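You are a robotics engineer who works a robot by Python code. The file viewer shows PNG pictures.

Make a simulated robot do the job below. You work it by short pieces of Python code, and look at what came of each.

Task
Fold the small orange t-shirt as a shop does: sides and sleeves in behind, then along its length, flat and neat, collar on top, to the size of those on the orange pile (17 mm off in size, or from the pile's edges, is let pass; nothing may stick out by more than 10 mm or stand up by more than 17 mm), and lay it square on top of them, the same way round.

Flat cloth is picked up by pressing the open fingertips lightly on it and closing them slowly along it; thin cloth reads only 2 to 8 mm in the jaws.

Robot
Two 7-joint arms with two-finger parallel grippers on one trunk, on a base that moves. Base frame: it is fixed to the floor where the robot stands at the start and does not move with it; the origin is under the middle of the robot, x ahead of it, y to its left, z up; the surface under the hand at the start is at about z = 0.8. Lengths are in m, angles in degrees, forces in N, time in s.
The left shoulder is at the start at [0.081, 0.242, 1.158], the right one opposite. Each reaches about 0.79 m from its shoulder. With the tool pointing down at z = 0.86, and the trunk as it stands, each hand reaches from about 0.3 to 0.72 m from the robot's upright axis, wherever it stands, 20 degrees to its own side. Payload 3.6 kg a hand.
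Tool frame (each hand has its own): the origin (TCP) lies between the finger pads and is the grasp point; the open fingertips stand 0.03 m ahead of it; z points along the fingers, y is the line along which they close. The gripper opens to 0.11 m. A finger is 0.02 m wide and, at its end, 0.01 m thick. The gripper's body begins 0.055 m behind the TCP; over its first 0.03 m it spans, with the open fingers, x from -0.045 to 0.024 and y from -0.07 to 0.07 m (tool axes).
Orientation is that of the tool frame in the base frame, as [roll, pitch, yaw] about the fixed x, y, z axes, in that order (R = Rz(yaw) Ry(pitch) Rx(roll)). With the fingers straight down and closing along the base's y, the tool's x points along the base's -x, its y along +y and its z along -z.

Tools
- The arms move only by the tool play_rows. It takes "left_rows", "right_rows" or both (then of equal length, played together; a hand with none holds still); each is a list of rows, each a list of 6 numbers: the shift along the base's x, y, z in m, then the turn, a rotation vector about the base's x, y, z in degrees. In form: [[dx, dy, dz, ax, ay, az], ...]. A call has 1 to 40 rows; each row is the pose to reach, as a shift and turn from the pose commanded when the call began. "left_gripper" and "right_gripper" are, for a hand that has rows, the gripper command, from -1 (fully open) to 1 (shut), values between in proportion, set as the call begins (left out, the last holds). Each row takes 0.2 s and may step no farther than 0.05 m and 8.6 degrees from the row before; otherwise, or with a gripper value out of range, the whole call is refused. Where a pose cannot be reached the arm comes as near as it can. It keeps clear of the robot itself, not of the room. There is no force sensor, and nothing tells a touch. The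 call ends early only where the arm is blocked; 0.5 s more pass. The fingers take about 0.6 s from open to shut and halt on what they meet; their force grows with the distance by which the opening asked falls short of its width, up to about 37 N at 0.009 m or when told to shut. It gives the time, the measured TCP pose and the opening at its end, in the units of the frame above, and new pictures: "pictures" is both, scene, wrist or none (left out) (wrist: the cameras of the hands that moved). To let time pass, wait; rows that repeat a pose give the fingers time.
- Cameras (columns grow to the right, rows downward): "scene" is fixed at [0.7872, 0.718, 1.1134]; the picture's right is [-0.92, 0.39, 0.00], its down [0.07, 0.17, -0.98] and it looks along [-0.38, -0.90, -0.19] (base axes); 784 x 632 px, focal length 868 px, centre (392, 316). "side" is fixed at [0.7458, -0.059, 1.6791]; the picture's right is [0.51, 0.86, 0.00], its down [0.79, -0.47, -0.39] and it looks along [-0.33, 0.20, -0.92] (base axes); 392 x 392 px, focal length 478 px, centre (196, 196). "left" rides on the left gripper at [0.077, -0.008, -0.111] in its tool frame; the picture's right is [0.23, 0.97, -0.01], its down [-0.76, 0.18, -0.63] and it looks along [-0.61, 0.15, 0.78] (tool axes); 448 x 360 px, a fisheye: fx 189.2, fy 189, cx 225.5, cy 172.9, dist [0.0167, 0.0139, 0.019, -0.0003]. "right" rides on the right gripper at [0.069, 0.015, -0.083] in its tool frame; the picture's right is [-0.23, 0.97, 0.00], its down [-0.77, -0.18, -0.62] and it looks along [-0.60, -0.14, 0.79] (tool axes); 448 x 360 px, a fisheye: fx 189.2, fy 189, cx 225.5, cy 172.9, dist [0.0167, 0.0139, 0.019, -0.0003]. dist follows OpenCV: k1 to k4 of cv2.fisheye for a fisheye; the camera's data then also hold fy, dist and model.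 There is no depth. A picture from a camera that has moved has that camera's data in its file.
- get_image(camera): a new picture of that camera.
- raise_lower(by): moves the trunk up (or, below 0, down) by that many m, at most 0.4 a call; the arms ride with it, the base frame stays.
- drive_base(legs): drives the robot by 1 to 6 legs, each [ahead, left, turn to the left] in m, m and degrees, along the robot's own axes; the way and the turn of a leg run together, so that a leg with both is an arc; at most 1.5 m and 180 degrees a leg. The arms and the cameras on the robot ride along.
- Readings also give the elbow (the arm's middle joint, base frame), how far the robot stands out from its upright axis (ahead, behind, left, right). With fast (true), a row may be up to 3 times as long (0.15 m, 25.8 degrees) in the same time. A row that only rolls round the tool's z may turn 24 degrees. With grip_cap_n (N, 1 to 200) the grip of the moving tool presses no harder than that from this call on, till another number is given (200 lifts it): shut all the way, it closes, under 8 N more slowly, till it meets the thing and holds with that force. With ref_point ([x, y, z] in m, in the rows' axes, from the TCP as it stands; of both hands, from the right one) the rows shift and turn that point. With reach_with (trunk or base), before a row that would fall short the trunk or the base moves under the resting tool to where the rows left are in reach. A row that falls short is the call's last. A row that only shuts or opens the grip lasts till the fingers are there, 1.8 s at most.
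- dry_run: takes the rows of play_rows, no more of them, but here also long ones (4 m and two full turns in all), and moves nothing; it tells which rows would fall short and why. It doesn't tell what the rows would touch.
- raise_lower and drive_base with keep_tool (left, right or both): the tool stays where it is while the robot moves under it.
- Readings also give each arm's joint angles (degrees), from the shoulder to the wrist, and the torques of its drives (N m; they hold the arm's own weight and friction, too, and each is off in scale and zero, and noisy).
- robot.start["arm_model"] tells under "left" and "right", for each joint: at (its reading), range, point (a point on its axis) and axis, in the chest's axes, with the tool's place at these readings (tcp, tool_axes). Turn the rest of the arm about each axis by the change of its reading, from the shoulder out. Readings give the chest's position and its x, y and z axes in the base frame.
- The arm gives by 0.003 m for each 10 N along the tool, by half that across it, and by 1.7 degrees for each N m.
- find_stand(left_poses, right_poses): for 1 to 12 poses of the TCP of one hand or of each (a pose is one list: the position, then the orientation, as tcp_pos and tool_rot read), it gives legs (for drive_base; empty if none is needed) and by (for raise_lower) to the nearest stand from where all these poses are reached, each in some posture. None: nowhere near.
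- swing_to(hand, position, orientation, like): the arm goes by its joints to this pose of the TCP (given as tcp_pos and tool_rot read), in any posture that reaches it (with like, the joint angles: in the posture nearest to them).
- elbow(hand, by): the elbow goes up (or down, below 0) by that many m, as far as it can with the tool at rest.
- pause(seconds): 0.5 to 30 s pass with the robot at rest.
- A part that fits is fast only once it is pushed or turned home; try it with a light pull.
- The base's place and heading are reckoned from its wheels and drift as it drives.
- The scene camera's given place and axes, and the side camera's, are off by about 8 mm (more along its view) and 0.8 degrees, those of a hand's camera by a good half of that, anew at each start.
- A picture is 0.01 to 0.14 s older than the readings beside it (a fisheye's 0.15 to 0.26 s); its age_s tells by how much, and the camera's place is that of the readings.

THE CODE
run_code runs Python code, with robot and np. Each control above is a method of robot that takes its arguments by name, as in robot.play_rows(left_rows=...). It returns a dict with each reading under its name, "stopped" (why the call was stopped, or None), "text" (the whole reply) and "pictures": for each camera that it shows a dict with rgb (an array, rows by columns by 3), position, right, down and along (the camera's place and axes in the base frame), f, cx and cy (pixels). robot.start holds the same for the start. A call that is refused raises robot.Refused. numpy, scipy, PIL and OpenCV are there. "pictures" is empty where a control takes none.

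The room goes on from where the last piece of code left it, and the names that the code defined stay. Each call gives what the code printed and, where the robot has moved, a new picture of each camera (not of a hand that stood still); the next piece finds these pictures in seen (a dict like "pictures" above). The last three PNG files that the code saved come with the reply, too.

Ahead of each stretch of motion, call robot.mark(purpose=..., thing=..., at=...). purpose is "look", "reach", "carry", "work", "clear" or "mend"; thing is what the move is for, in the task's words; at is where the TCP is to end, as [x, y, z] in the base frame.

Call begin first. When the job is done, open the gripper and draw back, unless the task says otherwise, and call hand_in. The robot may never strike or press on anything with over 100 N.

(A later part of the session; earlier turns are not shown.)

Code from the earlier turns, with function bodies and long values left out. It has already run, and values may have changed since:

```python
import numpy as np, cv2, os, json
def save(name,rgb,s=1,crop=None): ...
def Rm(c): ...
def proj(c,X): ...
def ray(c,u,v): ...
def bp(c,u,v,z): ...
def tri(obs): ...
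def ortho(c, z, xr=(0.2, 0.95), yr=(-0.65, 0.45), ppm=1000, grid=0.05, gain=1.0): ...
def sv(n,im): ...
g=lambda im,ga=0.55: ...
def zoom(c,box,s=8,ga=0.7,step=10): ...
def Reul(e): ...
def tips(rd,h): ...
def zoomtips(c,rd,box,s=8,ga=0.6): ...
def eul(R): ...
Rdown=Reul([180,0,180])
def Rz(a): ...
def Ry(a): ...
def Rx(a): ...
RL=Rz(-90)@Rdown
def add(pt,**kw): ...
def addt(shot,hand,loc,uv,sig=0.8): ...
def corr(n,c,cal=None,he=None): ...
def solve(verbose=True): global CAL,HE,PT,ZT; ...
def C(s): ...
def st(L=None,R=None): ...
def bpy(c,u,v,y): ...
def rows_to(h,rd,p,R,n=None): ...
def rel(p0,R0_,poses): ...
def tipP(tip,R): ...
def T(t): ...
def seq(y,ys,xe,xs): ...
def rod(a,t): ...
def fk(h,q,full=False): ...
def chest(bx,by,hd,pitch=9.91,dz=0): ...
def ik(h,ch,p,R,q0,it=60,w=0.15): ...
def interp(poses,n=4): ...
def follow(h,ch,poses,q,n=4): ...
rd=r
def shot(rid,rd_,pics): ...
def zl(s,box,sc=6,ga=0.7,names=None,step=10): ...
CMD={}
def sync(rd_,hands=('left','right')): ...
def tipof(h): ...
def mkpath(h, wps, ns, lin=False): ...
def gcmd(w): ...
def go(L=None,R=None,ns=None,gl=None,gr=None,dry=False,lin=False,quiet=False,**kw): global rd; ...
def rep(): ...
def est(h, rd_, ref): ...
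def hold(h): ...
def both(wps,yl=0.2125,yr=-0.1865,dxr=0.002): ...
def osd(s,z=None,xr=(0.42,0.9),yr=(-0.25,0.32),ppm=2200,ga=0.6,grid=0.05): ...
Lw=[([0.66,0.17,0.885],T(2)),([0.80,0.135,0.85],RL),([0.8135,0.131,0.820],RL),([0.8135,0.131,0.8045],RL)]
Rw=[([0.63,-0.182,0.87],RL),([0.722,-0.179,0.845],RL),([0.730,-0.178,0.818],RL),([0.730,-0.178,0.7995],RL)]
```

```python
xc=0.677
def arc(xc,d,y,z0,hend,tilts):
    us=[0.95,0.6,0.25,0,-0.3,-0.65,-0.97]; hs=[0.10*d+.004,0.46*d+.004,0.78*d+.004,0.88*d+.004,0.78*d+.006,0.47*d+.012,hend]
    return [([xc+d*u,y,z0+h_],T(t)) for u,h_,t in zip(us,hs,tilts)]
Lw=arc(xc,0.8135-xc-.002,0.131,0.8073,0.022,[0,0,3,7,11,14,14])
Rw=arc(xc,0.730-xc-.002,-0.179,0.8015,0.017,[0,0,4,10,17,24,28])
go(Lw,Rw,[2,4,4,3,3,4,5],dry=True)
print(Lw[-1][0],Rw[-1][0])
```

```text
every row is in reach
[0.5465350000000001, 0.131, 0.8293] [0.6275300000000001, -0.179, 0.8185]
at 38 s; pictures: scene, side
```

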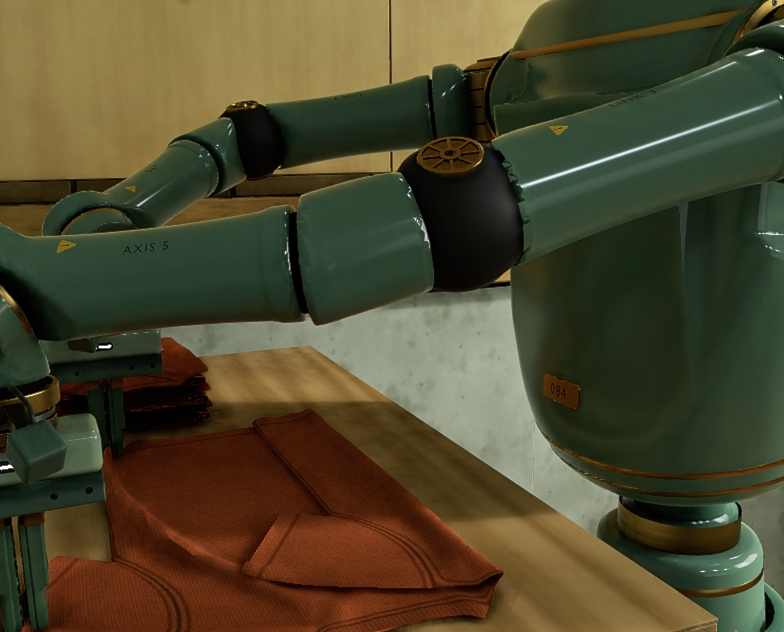

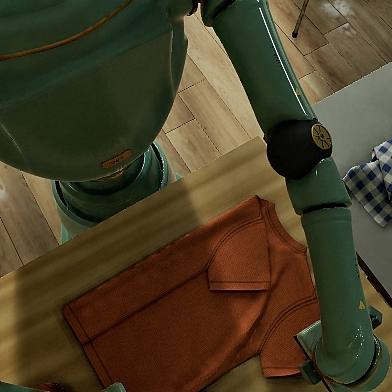

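```python
robot.mark(purpose='work',thing='small orange t-shirt',at=[0.54,0.131,0.858])
go(Lw[:4],Rw[:4],[2,4,4,3],gl=0,gr=0,grip_cap_n=16)
```

```text
t 41.2 chest [0.2262, 0.0158, 1.1611] []
left tip [0.675  0.1309 0.9302] dev mm [-1.9  0.   0.6] rot [-0.1  0.1 -0. ] w 0.0033 q [  83.   29.  -70.  102.  116. -126.   23.] tq [10.64, -0.66, 10.15, 0.74, -0.23, -0.3, 0.07] el [0.52 0.38 1.09]
right tip [ 0.6762 -0.1789  0.851 ] dev mm [-0.8  0.   0.6] rot [ 0.1  0.  -0. ] w 0.0027 q [  98.   43. -104.  107. -130.   85.  -47.] tq [13.37, 0.05, 8.62, -1.17, -0.06, -0.02, -0.11] el [ 0.49 -0.42  1.14]
at 41 s; pictures: scene, right, left, side
```

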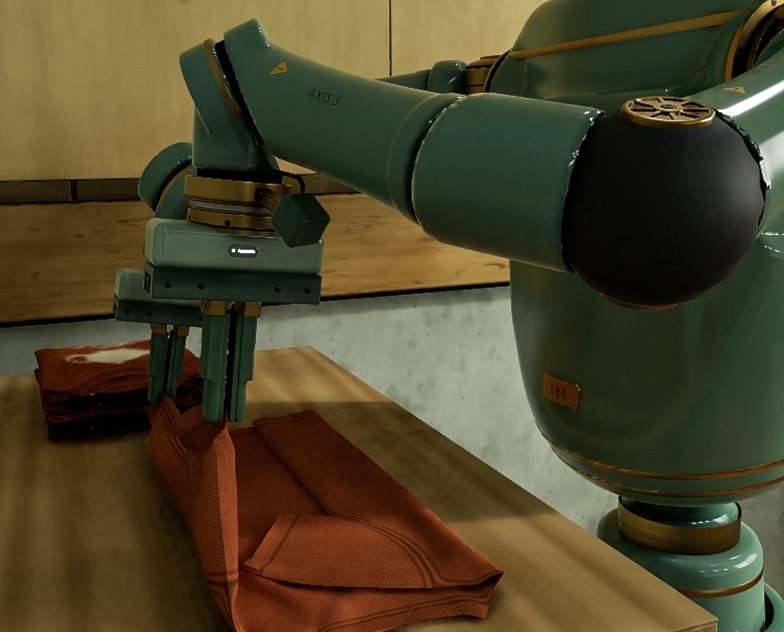

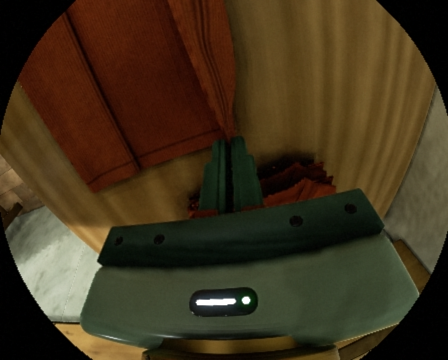

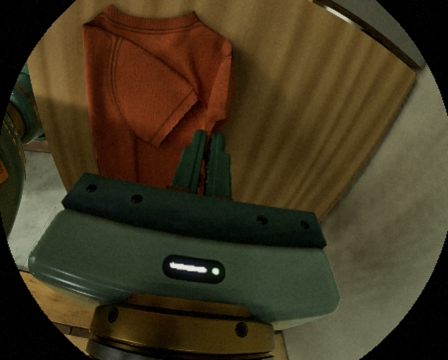

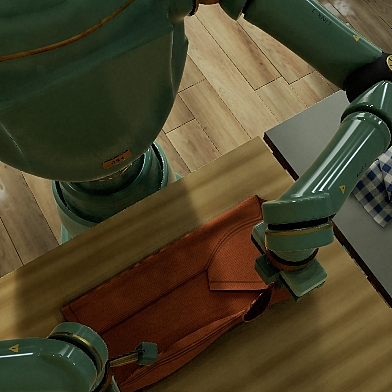

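```python
go(Lw[4:],Rw[4:],[4,4,5],pictures='both')
shot('8',rd,{**rd['pictures'],'side':robot.get_image('side')['pictures']['side']})
sv('z2.png',osd('side8',z=ZT+.008,xr=(0.45,0.78),grid=0.02))
save('z3.png',g(rd['pictures']['scene']['rgb'],0.5),3,crop=(130,380,560,632))
sv('z1.png',np.hstack([osd('left8',z=ZT+.008,yr=(0.02,0.3),xr=(0.44,0.76),grid=0.02),osd('right8',z=ZT+.008,yr=(-0.27,0.0),xr=(0.44,0.76),grid=0.02)]))
```

```text
t 44.4 chest [0.2258, 0.0159, 1.1619] []
left tip [0.5451 0.1301 0.8304] dev mm [-1.4 -1.   1.1] rot [0.2 0.1 0.1] w 0.0033 q [  66.   36.  -80.  131.   91. -124.   42.] tq [7.8, 0.18, 8.36, 2.9, -0.28, -0.41, 0.12] el [0.47 0.42 1.01]
right tip [ 0.6264 -0.1797  0.8189] dev mm [-1.1 -0.7  0.4] rot [0.  0.  0.1] w 0.0027 q [ 100.   47. -122.  128. -164.   79.  -13.] tq [10.18, 0.74, 7.51, 0.4, -0.4, 0.05, -0.09] el [ 0.48 -0.44  1.14]
Traceback (most recent call last):
  File "code39", line 3, in <module>
    shot('8',rd,{**rd['pictures'],'side':robot.get_image('side')['pictures']['side']})
                                         ~~~~~~~~~~~~~~~^^^^^^^^
TypeError: Robot.__getattr__.<locals>.call() takes 0 positional arguments but 1 was given
at 44 s; pictures: scene, right, left, side
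```

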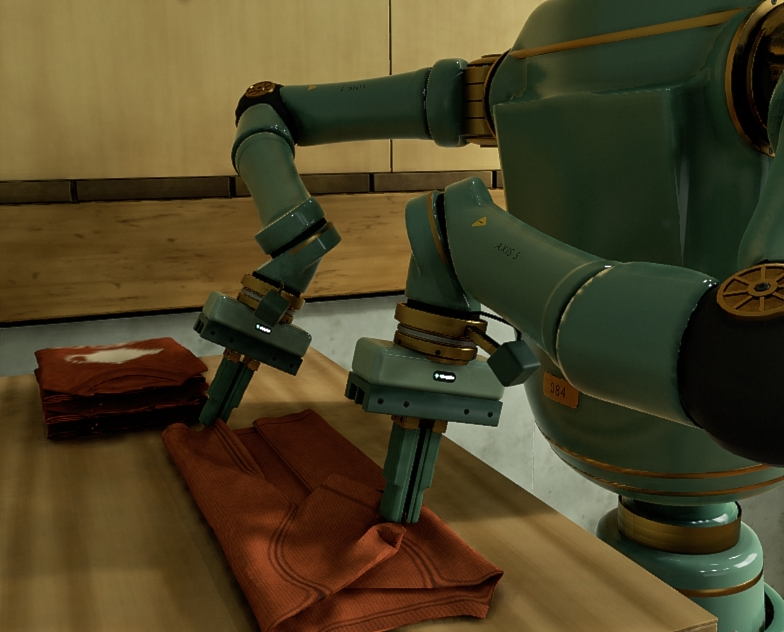

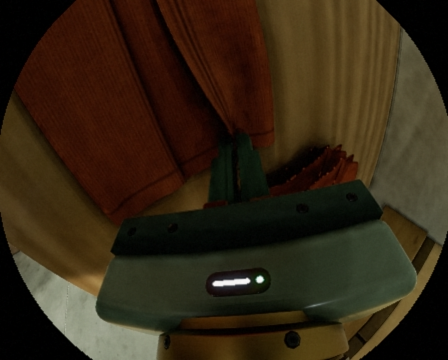

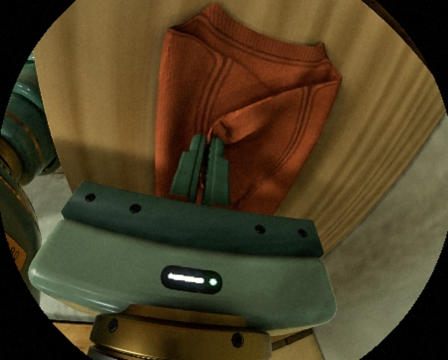

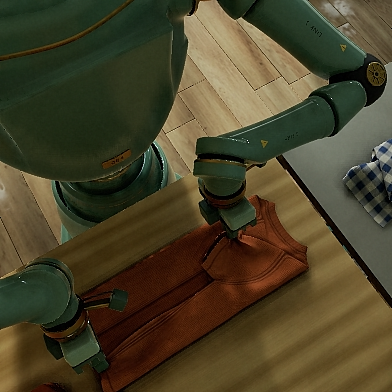

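```python
shot('8',rd,seen)
sv('z2.png',osd('side8',z=ZT+.008,xr=(0.45,0.78),grid=0.02))
save('z3.png',g(seen['scene']['rgb'],0.5),3,crop=(130,380,560,632))
sv('z1.png',np.hstack([osd('left8',z=ZT+.008,yr=(0.02,0.3),xr=(0.44,0.76),grid=0.02),osd('right8',z=ZT+.008,yr=(-0.27,0.0),xr=(0.44,0.76),grid=0.02)]))
```

```text
at 44 s; pictures: z2.png, z3.png, z1.png
```

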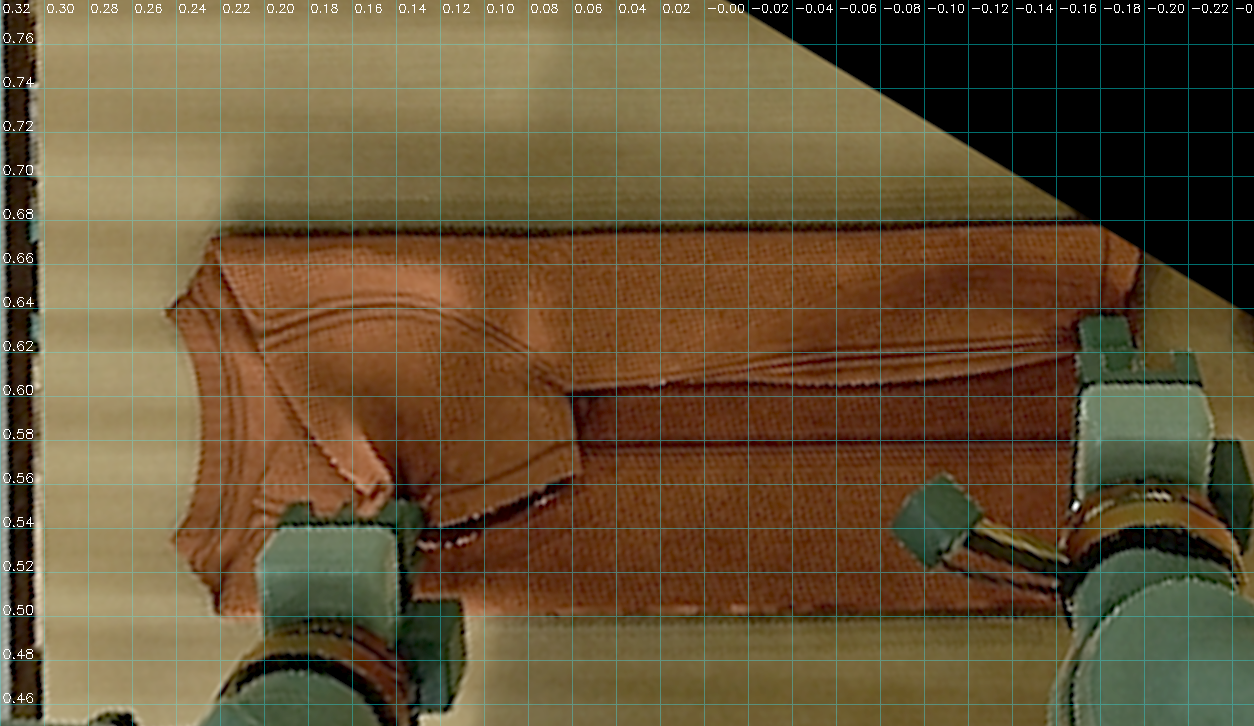

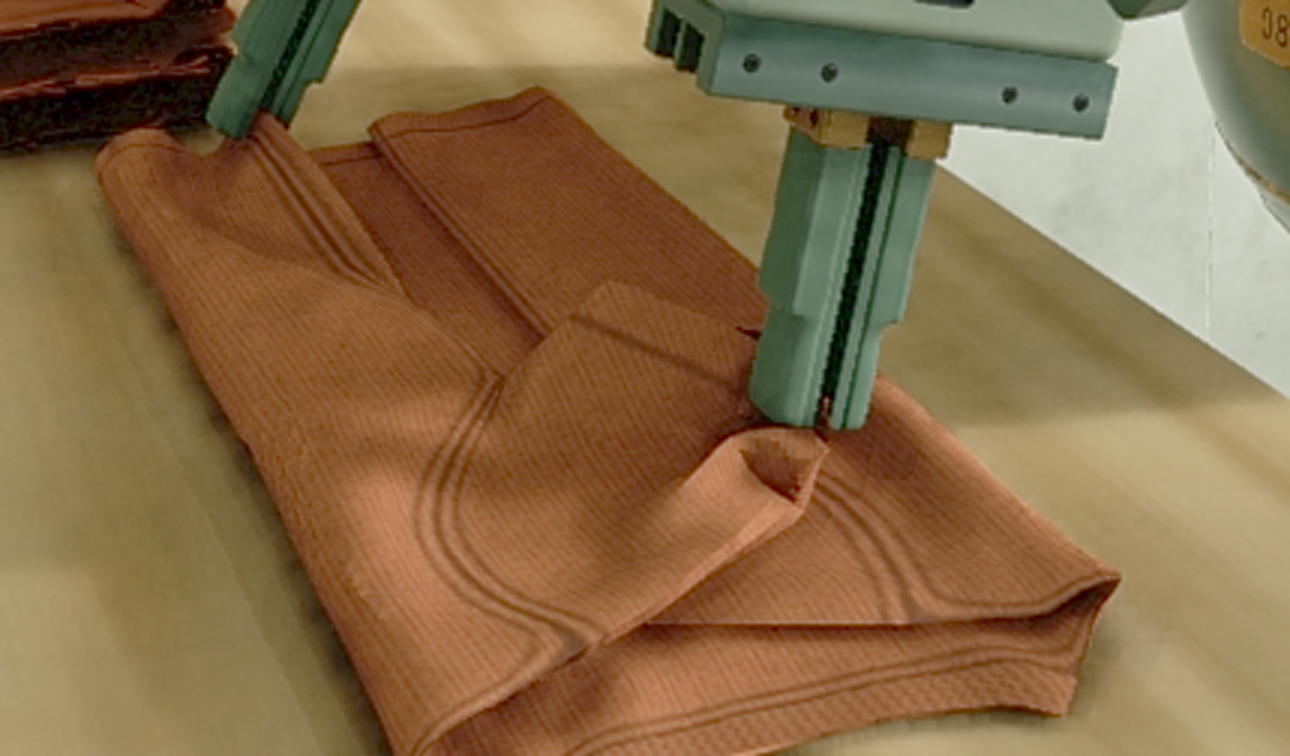

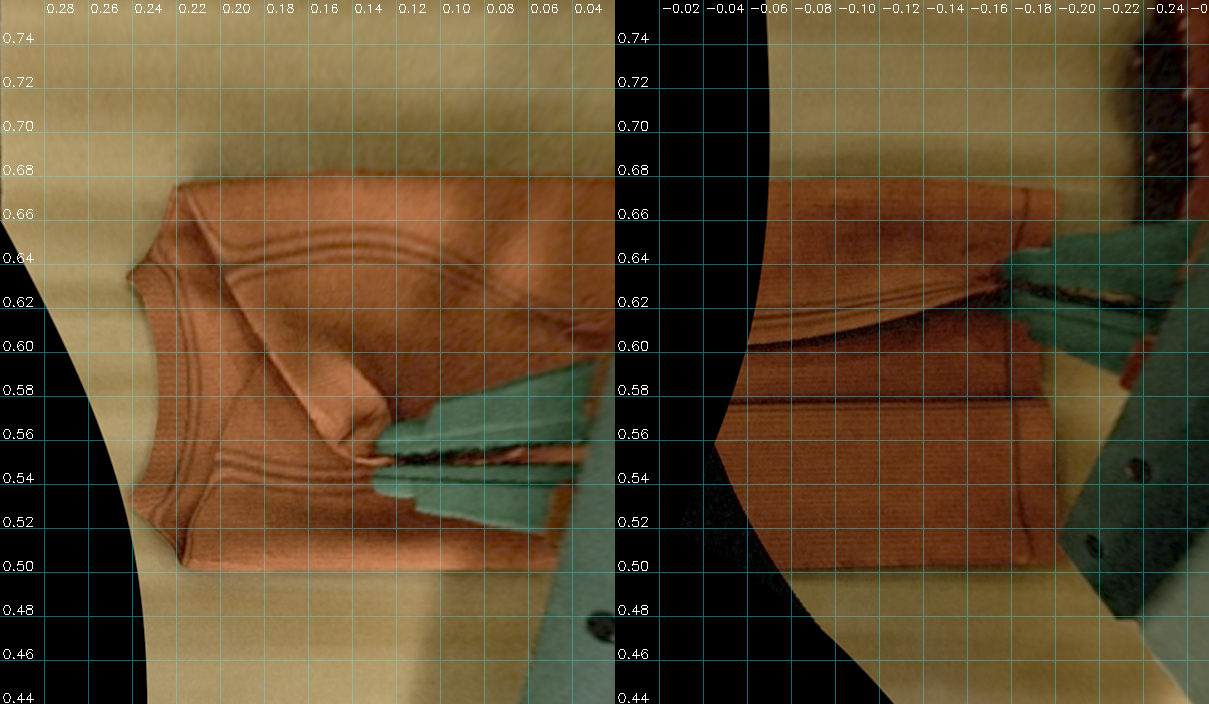

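```python
go([([0.542,0.1305,0.8293],T(14))],[([0.626,-0.179,0.8185],T(28))],[2],quiet=True)
robot.mark(purpose='clear',thing='small orange t-shirt',at=[0.52,0.131,0.92])
Lw=[([0.527,0.131,0.832],T(9)),([0.517,0.131,0.845],T(5)),([0.53,0.14,0.89],T(0))]
Rw=[([0.612,-0.179,0.824],T(22)),([0.598,-0.179,0.836],T(15)),([0.59,-0.19,0.885],T(5))]
go(Lw,Rw,[3,3,3],dry=True)
go(Lw,Rw,[3,3,3],gl=0.038,gr=0.034)
```

```text
every row is in reach
t 48.3 chest [0.2258, 0.0161, 1.1616] []
left tip [0.5293 0.1405 0.8907] dev mm [-0.6  0.6  0.7] rot [-0.1  0.1  0.1] w 0.0383 q [  79.   37.  -78.  129.  120. -123.   42.] tq [7.77, 0.2, 9.17, 0.8, -0.22, -0.11, 0.06] el [0.49 0.43 1.07]
right tip [ 0.5897 -0.1907  0.8857] dev mm [-0.5 -0.7  0.7] rot [ 0.  -0.3  0.2] w 0.0337 q [ 113.   50. -117.  125. -122.   83.  -38.] tq [11.08, -0.99, 7.59, -1.05, -0.04, -0.04, -0.06] el [ 0.47 -0.45  1.2 ]
at 48 s; pictures: scene, right, left, side
```

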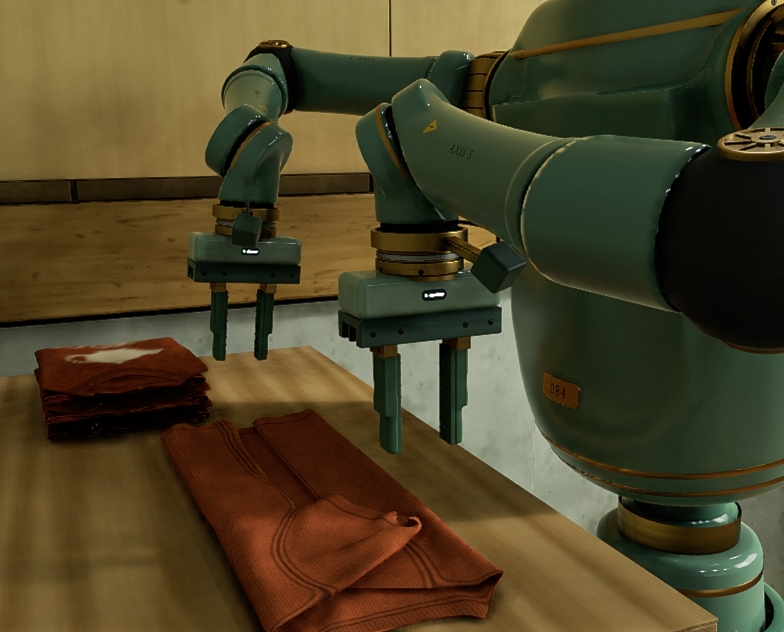

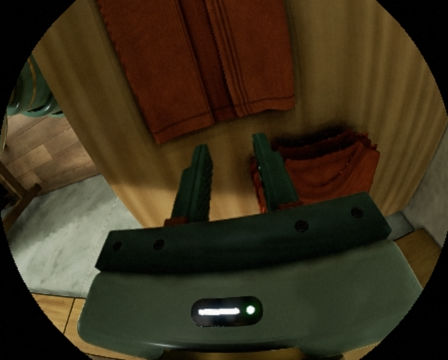

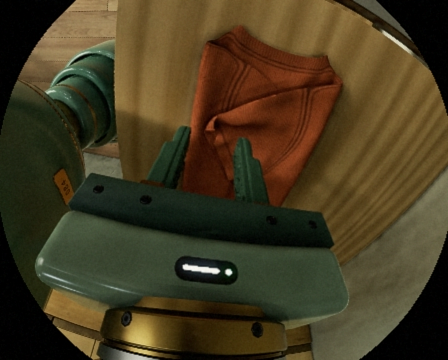

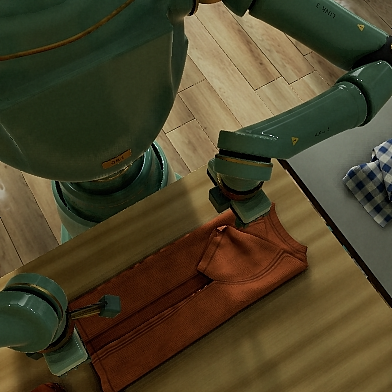

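```python
shot('9',rd,seen)
sv('z2.png',osd('side9',z=ZT+.008,xr=(0.45,0.78),grid=0.02))
save('z3.png',g(seen['scene']['rgb'],0.5),3.5,crop=(130,390,540,632))
sv('z1.png',np.hstack([zoom(seen['left'],(170,15,350,200),5,0.55),zoom(seen['right'],(120,0,320,185),5,0.5)]))
```

```text
at 48 s; pictures: z2.png, z3.png, z1.png
```

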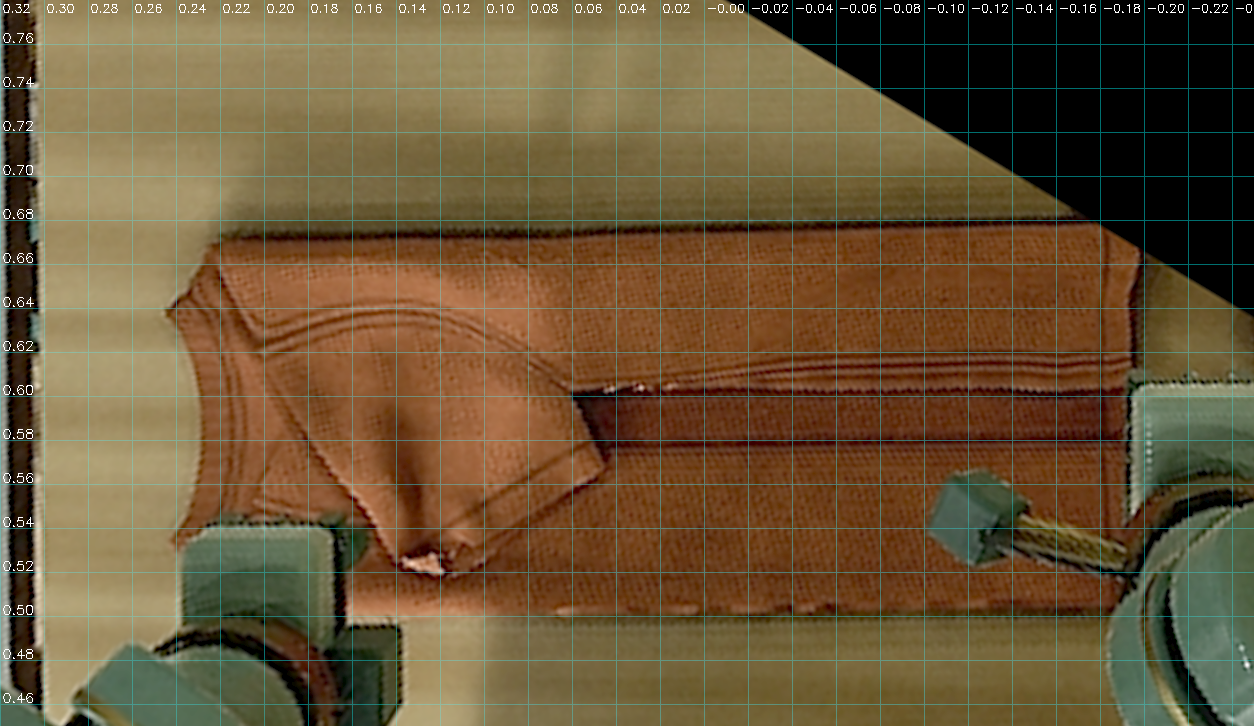

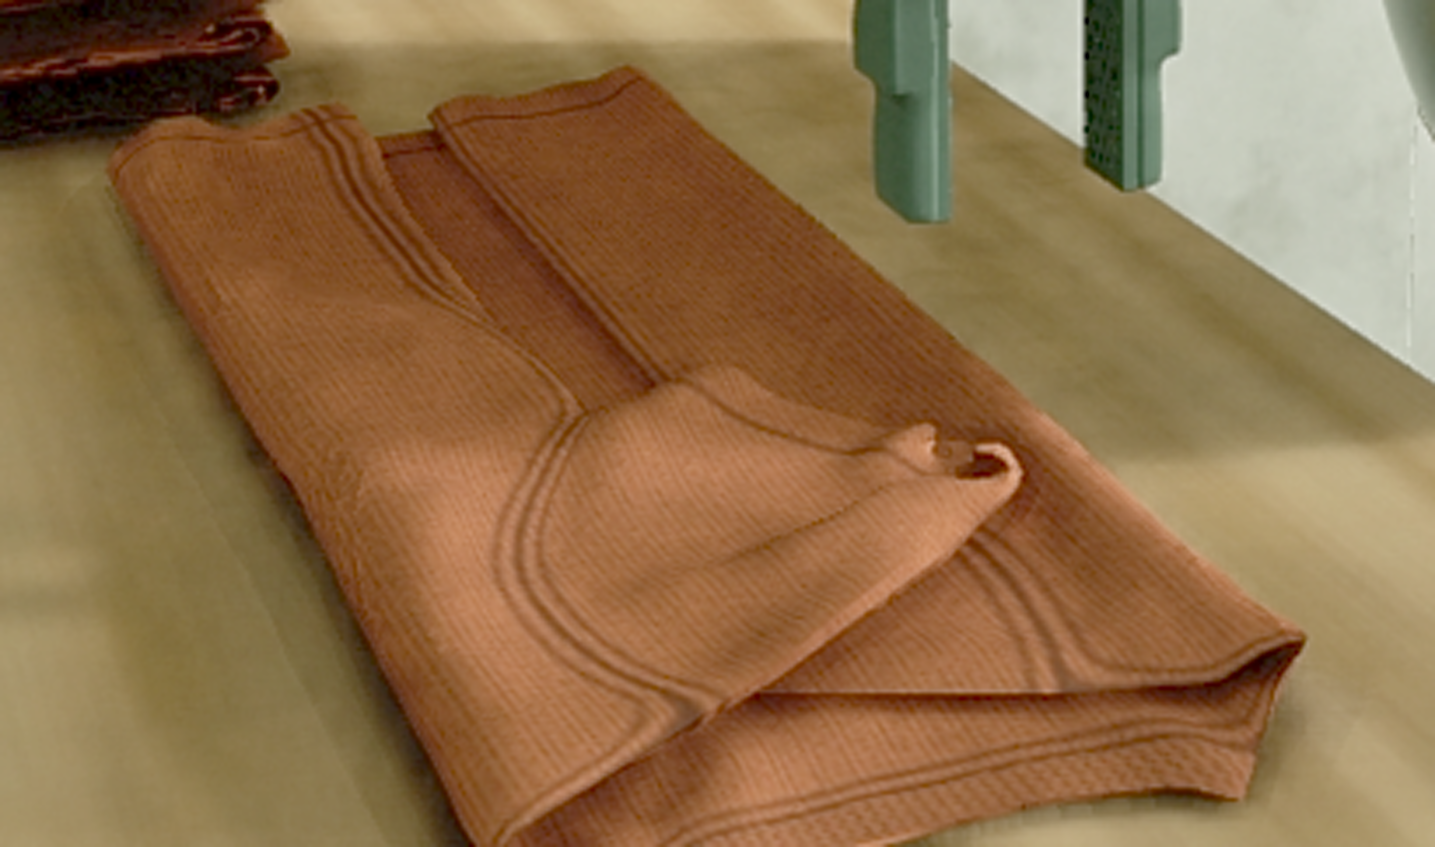

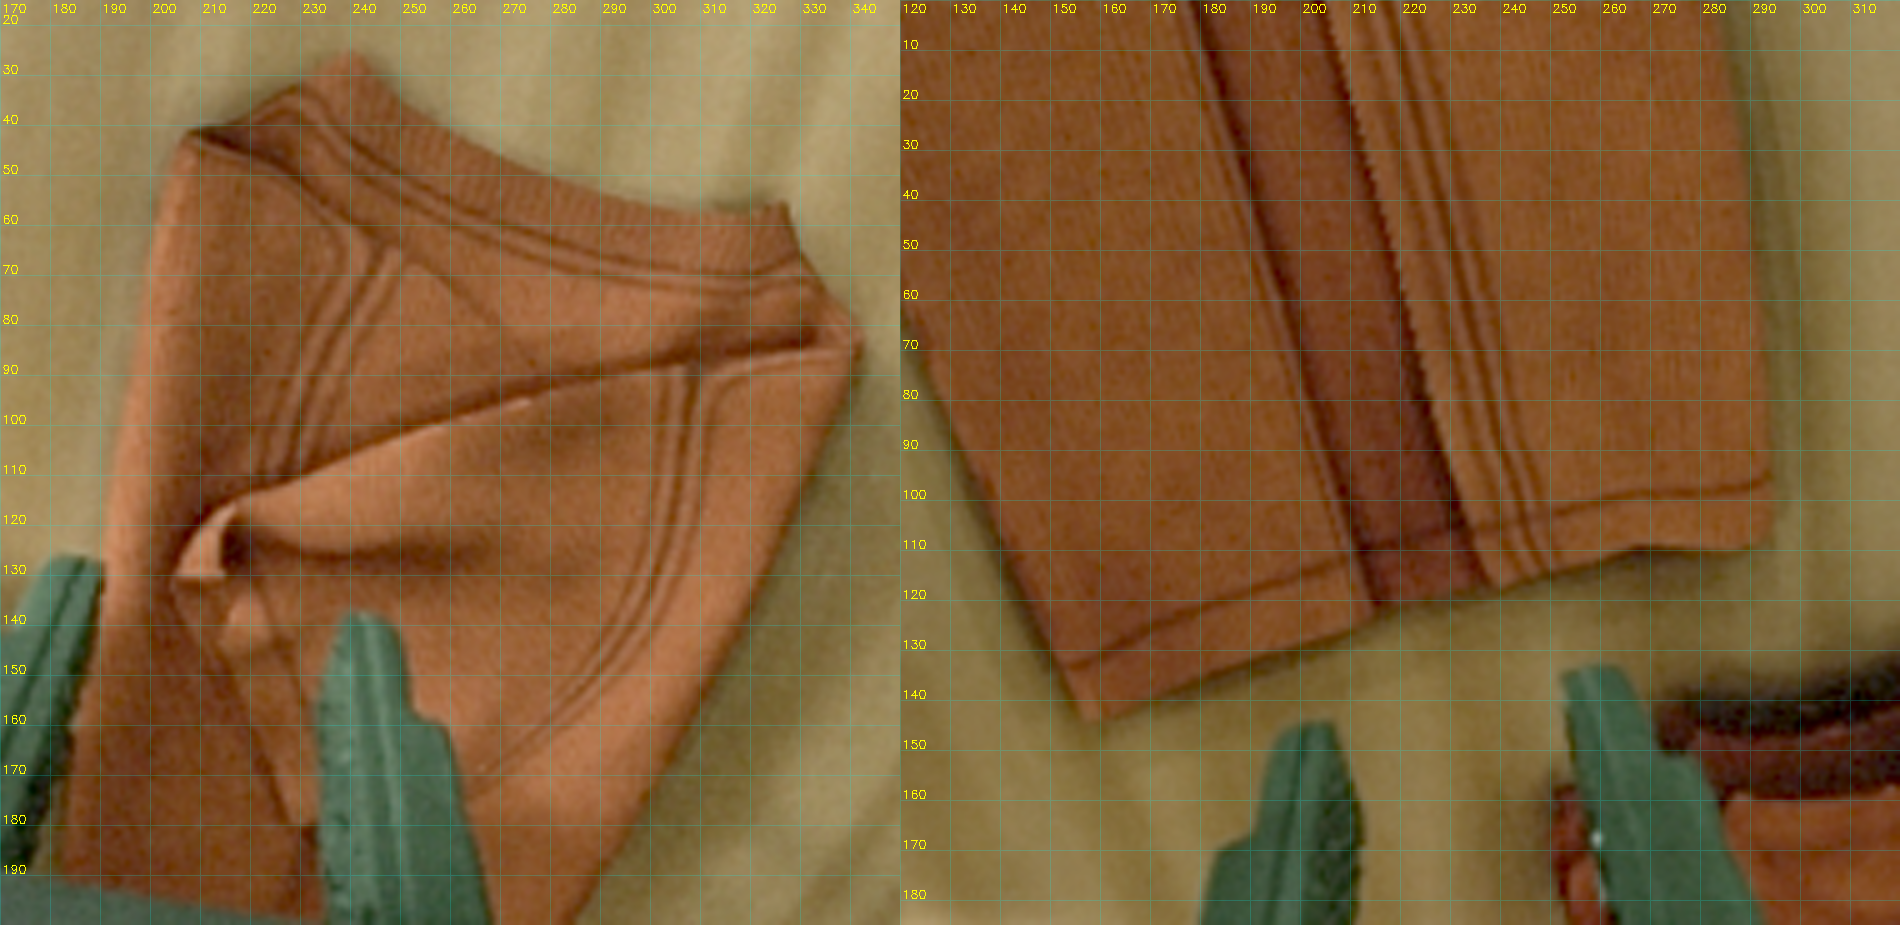

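```python
def so(s,x,y,z=None): return (C(s),*proj(C(s),[x,y,ZT+.008 if z is None else z]))
def sc(u,v): return (C('scene9'),130+u/3.5,390+v/3.5)
L9=C('left9');R9=C('right9')
for n,o in{'tip':[sc(975,447),(L9,214.5,130.5),so('side9',0.526,0.12)],
 'tip2':[sc(925,425),(L9,219,139),so('side9',0.529,0.115)],
 'slbot':[sc(730,366),(L9,230,179),so('side9',0.566,0.046)],
 'armpitB':[sc(582,412),so('side9',0.603,0.062)],
 'seamB':[sc(690,722),(L9,308,88),so('side9',0.622,0.201)],
 'shN':[sc(1305,637),(L9,207,42)],
 'shF':[sc(497,840),(L9,342.5,83),so('side9',0.671,0.224)],
 'colN':[sc(1242,798),(L9,240,25),so('side9',0.533,0.241)],
 'colF':[(L9,326.5,55.5),so('side9',0.638,0.245)],
 'hemN':[sc(630,67),(R9,157.5,144)],
 'hemA':[sc(432,110),(R9,215,124)],
 'hemB':[sc(345,105),(R9,238,117.5)],
 'hemF':[sc(150,122),(R9,293,109)]}.items():
    X,e=tri(o); print(n,X.round(4),e)
```

```text
tip [0.5305 0.1178 0.8223] [array([-1. , -0.4]), array([-1.7, -0.4]), array([0.6, 0.5])]
tip2 [0.5375 0.1109 0.8274] [array([ 1.7, -2.1]), array([-1.9, -0.9]), array([0.9, 2. ])]
slbot [0.5672 0.0461 0.8201] [array([-4.4, -0.2]), array([-1.8, -0.6]), array([ 0.4, -0.8])]
armpitB [0.6047 0.0605 0.8206] [array([0.1, 0. ]), array([0., 0.])]
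seamB [0.6245 0.1988 0.8177] [array([ 0.1, -1.4]), array([-1.1, -0.7]), array([0.5, 0.6])]
shN [0.5025 0.2172 0.8172] [array([-1.5,  0.1]), array([-0.8, -0.6])]
shF [0.6697 0.2218 0.8151] [array([-2. ,  0.7]), array([ 0.6, -0.3]), array([-0.8, -0.6])]
colN [0.5314 0.2437 0.8031] [array([-2. ,  0.1]), array([-1.1, -0.6]), array([ 0.2, -0. ])]
colF [0.6377 0.2443 0.8093] [array([ 0.5, -0.5]), array([-0.5,  0.1])]
hemN [ 0.5106 -0.1979  0.8195] [array([ 1.5, -0.6]), array([ 1.4, -0.5])]
hemA [ 0.5784 -0.1954  0.8143] [array([-0.3, -0. ]), array([-0.4, -0.1])]
hemB [ 0.6054 -0.1922  0.8205] [array([0.4, 0. ]), array([ 0.4, -0.1])]
hemF [ 0.6658 -0.1939  0.8233] [array([-1.1, -0.5]), array([-1.1, -0.4])]
at 48 s; pictures: none, as the robot has not moved
```

```python
def avg(cam,n=6):
    ps=[robot.get_image(camera=cam)['pictures'][cam] for _ in range(n)]
    c=dict(ps[-1]); c['rgb']=np.mean([p['rgb'].astype(float) for p in ps],0).astype(np.uint8); return c
a=avg('scene'); b=avg('left')
sv('z1.png',np.hstack([zoom(a,(360,490,440,560),11,0.6),zoom(b,(190,100,260,170),11,0.6)]))
```

```text
at 48 s; pictures: z1.png
```

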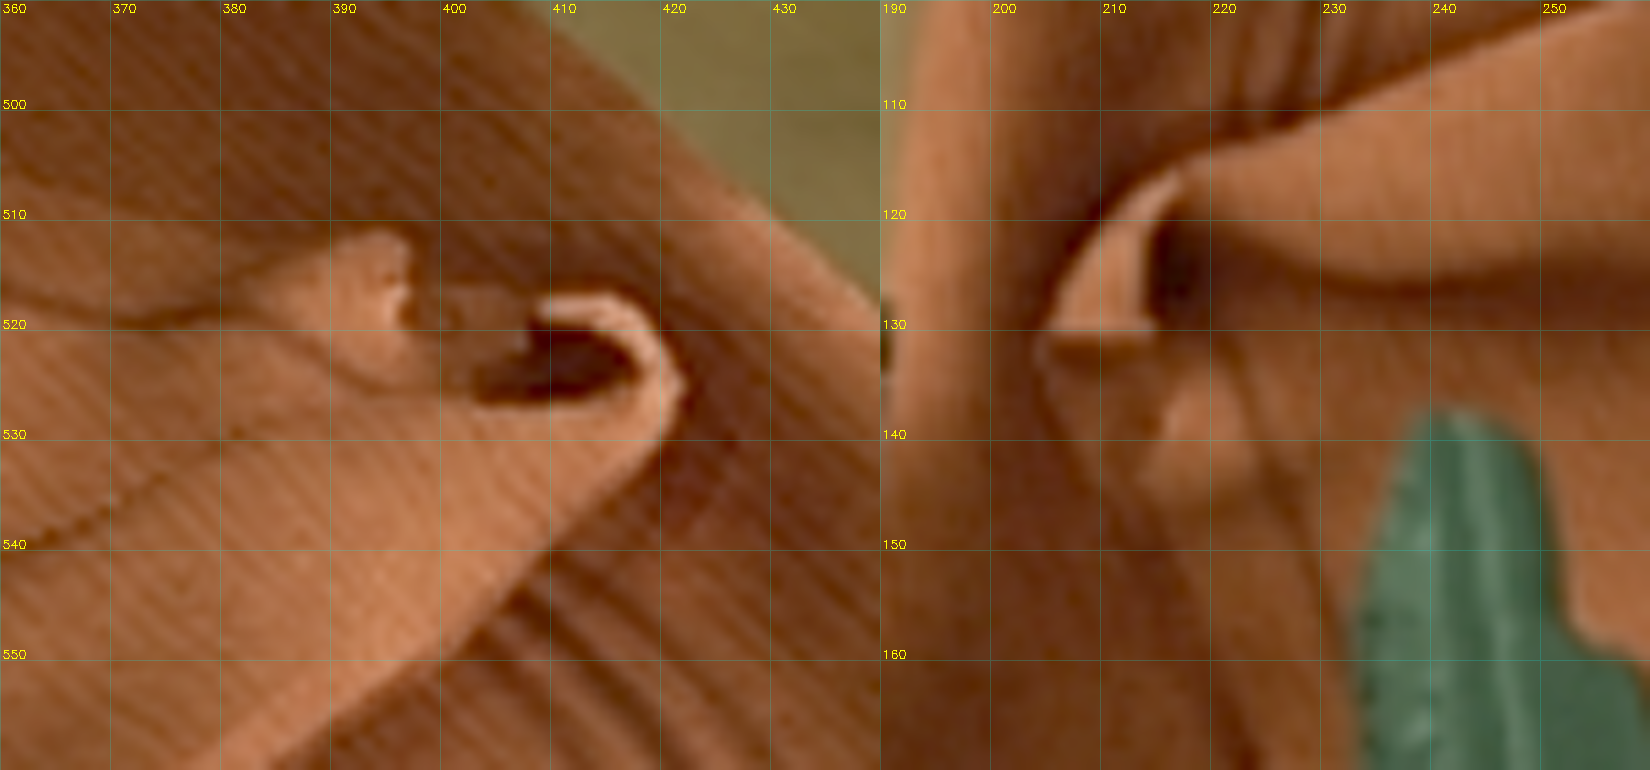

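```python
robot.mark(purpose='work',thing='small orange t-shirt',at=[0.534,0.121,0.839])
go([([0.534,0.122,0.85],RL),([0.534,0.121,0.8085],RL)],None,[3,4],gl=0.005)
p1=robot.get_image(camera='scene')['pictures']['scene']
go([([0.534,0.121,0.83],RL),([0.535,0.10,0.88],RL)],None,[2,3])
p2=robot.get_image(camera='scene')['pictures']['scene']
sv('z1.png',np.vstack([zoom(p,(180,460,520,632),3,0.55,50) for p in(a,p1,p2)]))
```

```text
t 50.2 chest [0.2258, 0.0161, 1.1611] []
left tip [0.5327 0.121  0.8097] dev mm [-1.2  0.   1.2] rot [ 0.   0.1 -0. ] w 0.0048 q [  66.   33.  -79.  122.  102. -120.   35.] tq [7.59, -0.37, 7.46, 2.41, -0.06, -0.25, 0.07] el [0.48 0.4  1.01]
right tip [ 0.5895 -0.1907  0.8858] dev mm [-0.7 -0.7  0.8] rot [ 0.  -0.3  0.2] w 0.0337 q [ 113.   50. -117.  125. -122.   83.  -38.] tq [10.64, -1.11, 7.63, -1.25, -0.03, -0.05, -0.1] el [ 0.47 -0.45  1.2 ]
t 51.5 chest [0.2262, 0.0158, 1.1606] []
left tip [0.5342 0.0997 0.8807] dev mm [-0.7 -0.4  0.7] rot [0.1 0.2 0. ] w 0.0046 q [  79.   29.  -80.  124.  118. -124.   45.] tq [8.1, -0.15, 9.42, 0.97, -0.15, -0.08, 0.07] el [0.51 0.39 1.06]
right tip [ 0.5897 -0.1909  0.8855] dev mm [-0.5 -0.9  0.5] rot [ 0.  -0.3  0.2] w 0.0337 q [ 114.   50. -117.  125. -122.   83.  -38.] tq [10.69, -1.01, 7.48, -1.04, 0.02, -0.05, -0.12] el [ 0.47 -0.45  1.2 ]
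at 52 s; pictures: scene, left, side, z1.png
```

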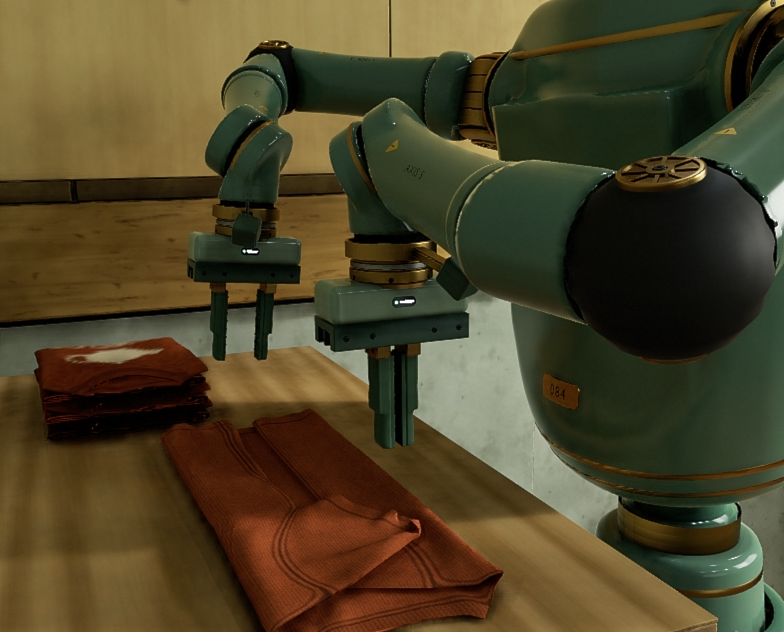

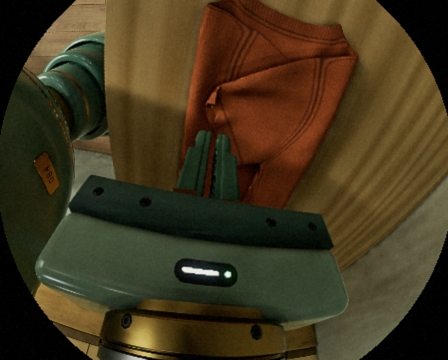

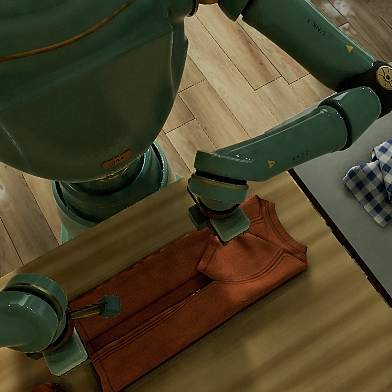

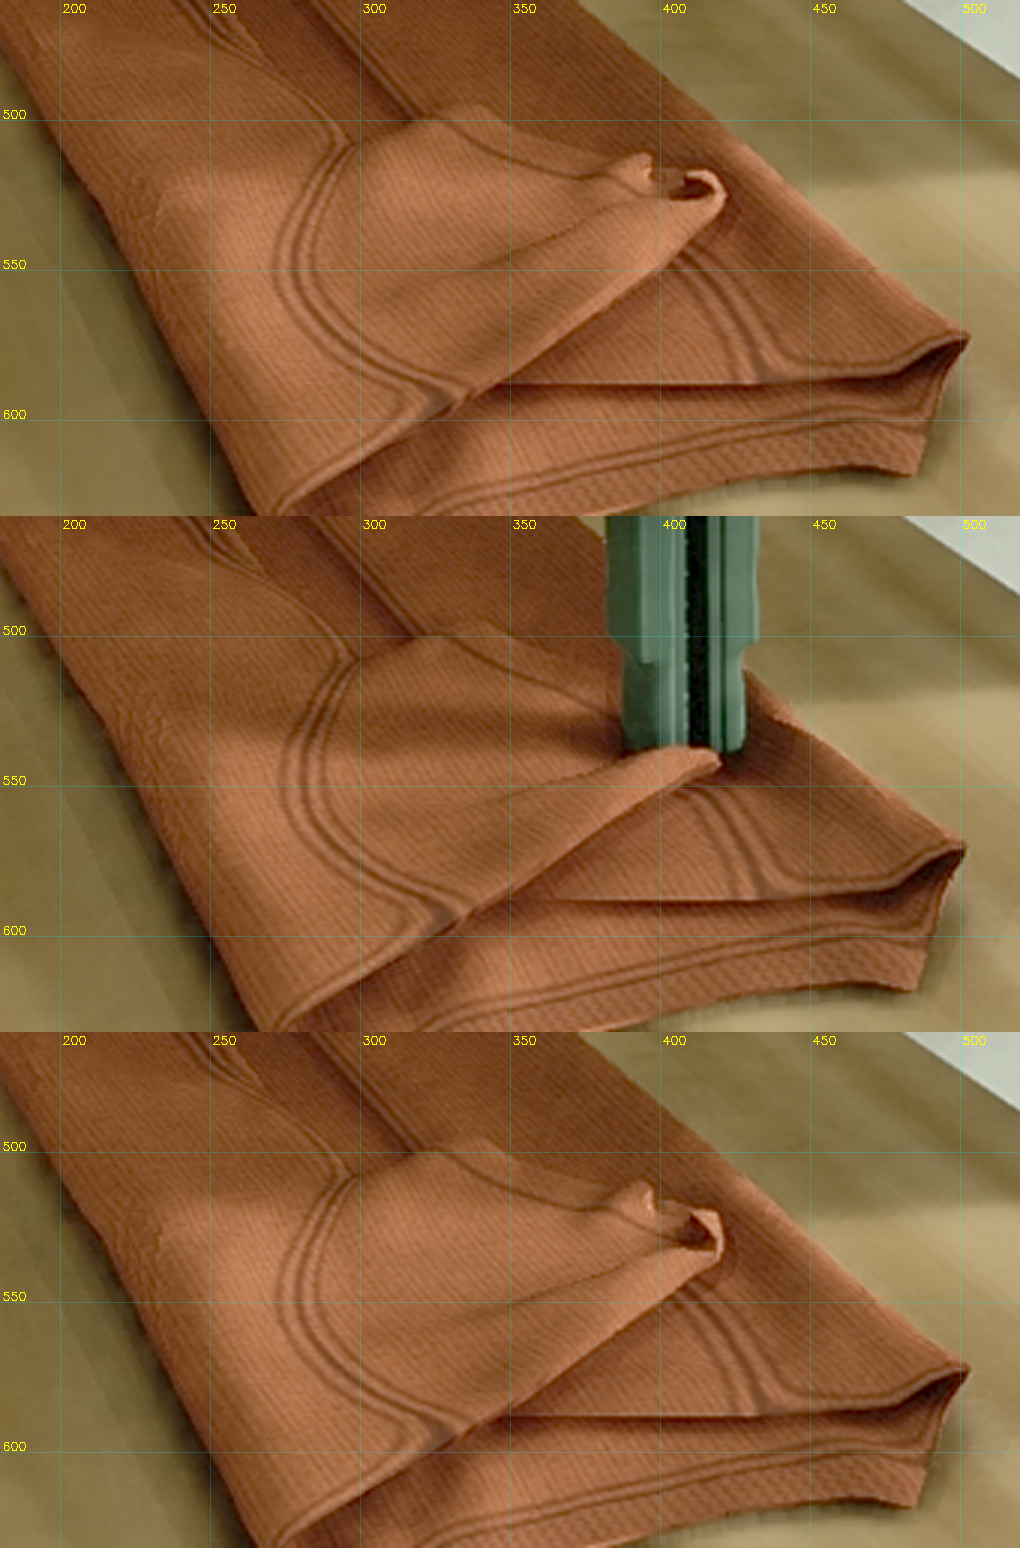

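```python
def basepose(rd_): return np.array(rd_['robot x, y, heading'])
def to_now(p,R,b,rd_=None):
    # pose wanted with the base at b -> same arm pose with the base where it is now
    b0=basepose(rd_ or rd); M=Rz(b0[2]-b[2]); q=np.array(p,float)-[b[0],b[1],0]
    return M@q+[b0[0],b0[1],0],M@R
def dryat(b,L=None,R=None):
    a={}
    for h,w in(('left',L),('right',R)):
        if w: a[h+'_rows']=rel(*CMD[h],[to_now(tipP(t,R_),R_,b) for t,R_ in w])
    r=robot.dry_run(**a); return r['text']
RN=Rdown; RF=Rz(180)@Rdown
def TY(t,R): return Rx(t)@R   # fingers lean to point +y by t
def fold3(xl,xr,tend,lean=0):
    pts=[(-0.17,0.87,0),(-0.175,0.805,0),(-0.10,0.89,0),(0.02,0.975,0),(0.12,0.91,-tend*0.6),(0.20,0.84,-tend),(0.225,0.87,-tend*.5)]
    return [([xl,y,z],Ry(-lean*(i>1))@TY(t,RN)) for i,(y,z,t) in enumerate(pts)],[([xr,y,z],TY(t,RF)) for y,z,t in pts]
for b in[(0.1645,0.016,0),(0.1645,0.07,0),(0.1645,0.0,15),(0.1645,0.0,22),(0.15,0.0,25)]:
    for tend in(0,14):
        print(b,tend,dryat(b,*fold3(0.526,0.655,tend)))
```

```text
(0.1645, 0.016, 0) 0 right hand would fall short: row 6, 7 (row 6: joint 2 at its end (1 is at the shoulder); short by 0.028 m and 0.0 degrees; no clear posture reaches the last pose from here; it does with the base 0.0 m ahead and 0.1 to the left; it does with the tool turned by [30.0, 0.0, 0.0] degrees about the base axes; with reach_with the robot looks for a place from which the rows are in reach)
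(0.1645, 0.016, 0) 14 right hand would fall short: row 6, 7 (row 6: joint 2 at its end (1 is at the shoulder); short by 0.079 m and 4.0 degrees; no clear posture reaches the last pose from here; it does with the base 0.0 m ahead and 0.1 to the left; with reach_with the robot looks for a place from which the rows are in reach)
(0.1645, 0.07, 0) 0 left hand would fall short: row 1, 2, 3 (row 1: joint 2 at its end (1 is at the shoulder); short by 0.041 m and 11.0 degrees; another posture of the arm reaches the last pose; with reach_with the robot looks for a place from which the rows are in reach)
(0.1645, 0.07, 0) 14 left hand would fall short: row 1, 2, 3 (row 1: joint 2 at its end (1 is at the shoulder); short by 0.041 m and 11.0 degrees; another posture of the arm reaches the last pose; with reach_with the robot looks for a place from which the rows are in reach)
right hand would fall short: row 6, 7 (row 6: joint 2 at its end (1 is at the shoulder); short by 0.023 m and 1.0 degrees; the last pose is in reach with the trunk moved by -0.15 m; with reach_with the robot looks for a place from which the rows are in reach)
(0.1645, 0.0, 15) 0 left hand would fall short: row 1, 2, 3 (row 1: joint 2 at its end (1 is at the shoulder); short by 0.061 m and 14.0 degrees; another posture of the arm reaches the last pose; with reach_with the robot looks for a place from which the rows are in reach)
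(0.1645, 0.0, 15) 14 left hand would fall short: row 1, 2, 3 (row 1: joint 2 at its end (1 is at the shoulder); short by 0.061 m and 14.0 degrees; another posture of the arm reaches the last pose; with reach_with the robot looks for a place from which the rows are in reach)
(0.1645, 0.0, 22) 0 left hand would fall short: row 1, 2, 3 (row 1: joint 2 at its end (1 is at the shoulder); short by 0.102 m and 18.0 degrees; another posture of the arm reaches the last pose; with reach_with the robot looks for a place from which the rows are in reach)
(0.1645, 0.0, 22) 14 left hand would fall short: row 1, 2, 3 (row 1: joint 2 at its end (1 is at the shoulder); short by 0.102 m and 18.0 degrees; another posture of the arm reaches the last pose; with reach_with the robot looks for a place from which the rows are in reach)
(0.15, 0.0, 25) 0 left hand would fall short: row 1, 2, 3, 4 (row 1: joint 2 at its end (1 is at the shoulder); short by 0.122 m and 20.0 degrees; another posture of the arm reaches the last pose; with reach_with the robot looks for a place from which the rows are in reach)
(0.15, 0.0, 25) 14 left hand would fall short: row 1, 2, 3, 4 (row 1: joint 2 at its end (1 is at the shoulder); short by 0.122 m and 20.0 degrees; another posture of the arm reaches the last pose; with reach_with the robot looks for a place from which the rows are in reach)
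at 52 s; pictures: scene, side
```

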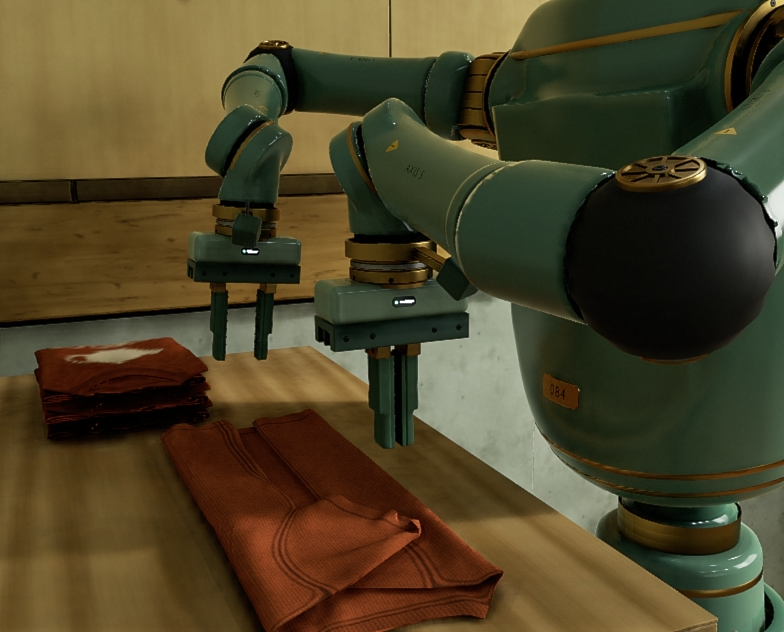

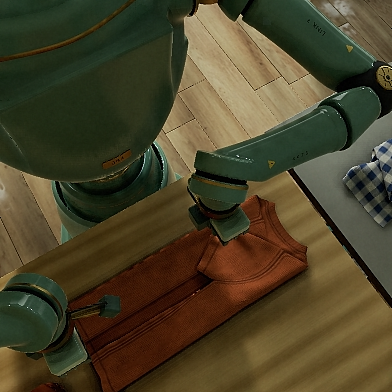

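```python
RRm=Rz(-180)@RL   # tool x = -y
def TR(t): return Ry(-t)@RRm
piv=np.array([0.589,-0.008])
def slide(a,s,z,R): 
    v=Rz(a)@np.array([0,s,0]); return ([piv[0]+v[0],piv[1]+v[1],z],Rz(a)@R)
def chain(stages):
    a={'left_rows':[],'right_rows':[]}
    for b,Lw_,Rw_ in stages:
        for h,w in(('left',Lw_),('right',Rw_)):
            a[h+'_rows']+=rel(*CMD[h],[to_now(tipP(t,R_),R_,b) for t,R_ in w])
    return robot.dry_run(**a)['text']
b1=(0.125,-0.008,0); b2=(-0.11,-0.008,0)
yl,yr=piv[1]+.065,piv[1]-.065
s1L=[([0.55,0.10,0.87],Rz(-45)@RL),([0.589,0.104,0.86],RF)]+[slide(a,0.112,0.805,RF) for a in(0,45,90)]+[([0.5,0.03,0.86],RL),([0.748,yl,0.85],RL),([0.748,yl,0.805],RL),([0.56,yl,0.975],T(10))]
s1R=[([0.56,-0.18,0.87],Rz(-90)@RL),([0.589,-0.148,0.86],RRm)]+[slide(a,-0.14,0.805,RRm) for a in(0,45,90)]+[([0.73,-0.06,0.86],Rz(45)@RRm),([0.748,yr,0.85],RRm),([0.748,yr,0.805],RRm),([0.56,yr,0.975],TR(10))]
print(chain([(b1,s1L,s1R)]))
s2=[(0.56,0.975,10),(0.47,0.91,20),(0.375,0.84,30),(0.31,0.86,50),(0.29,0.80,80),(0.385,0.81,80),(0.43,0.95,45),(0.55,1.04,10)]
print(chain([(b1,s1L,s1R),(b2,[([x,yl,z],T(t)) for x,z,t in s2],[([x,yr,z],TR(t)) for x,z,t in s2])]))
```

```text
every row is in reach
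left hand would fall short: row 14 (row 14: the arm would meet the robot's body; short by 0.066 m and 25.0 degrees; another posture of the arm reaches the last pose; with reach_with the robot looks for a place from which the rows are in reach)
right hand would fall short: row 13, 14, 15, 16 (row 13: joint 5, 7 at its end (1 is at the shoulder); short by 0.065 m and 27.0 degrees; another posture of the arm reaches the last pose; with reach_with the robot looks for a place from which the rows are in reach)
at 52 s; pictures: scene, side
```

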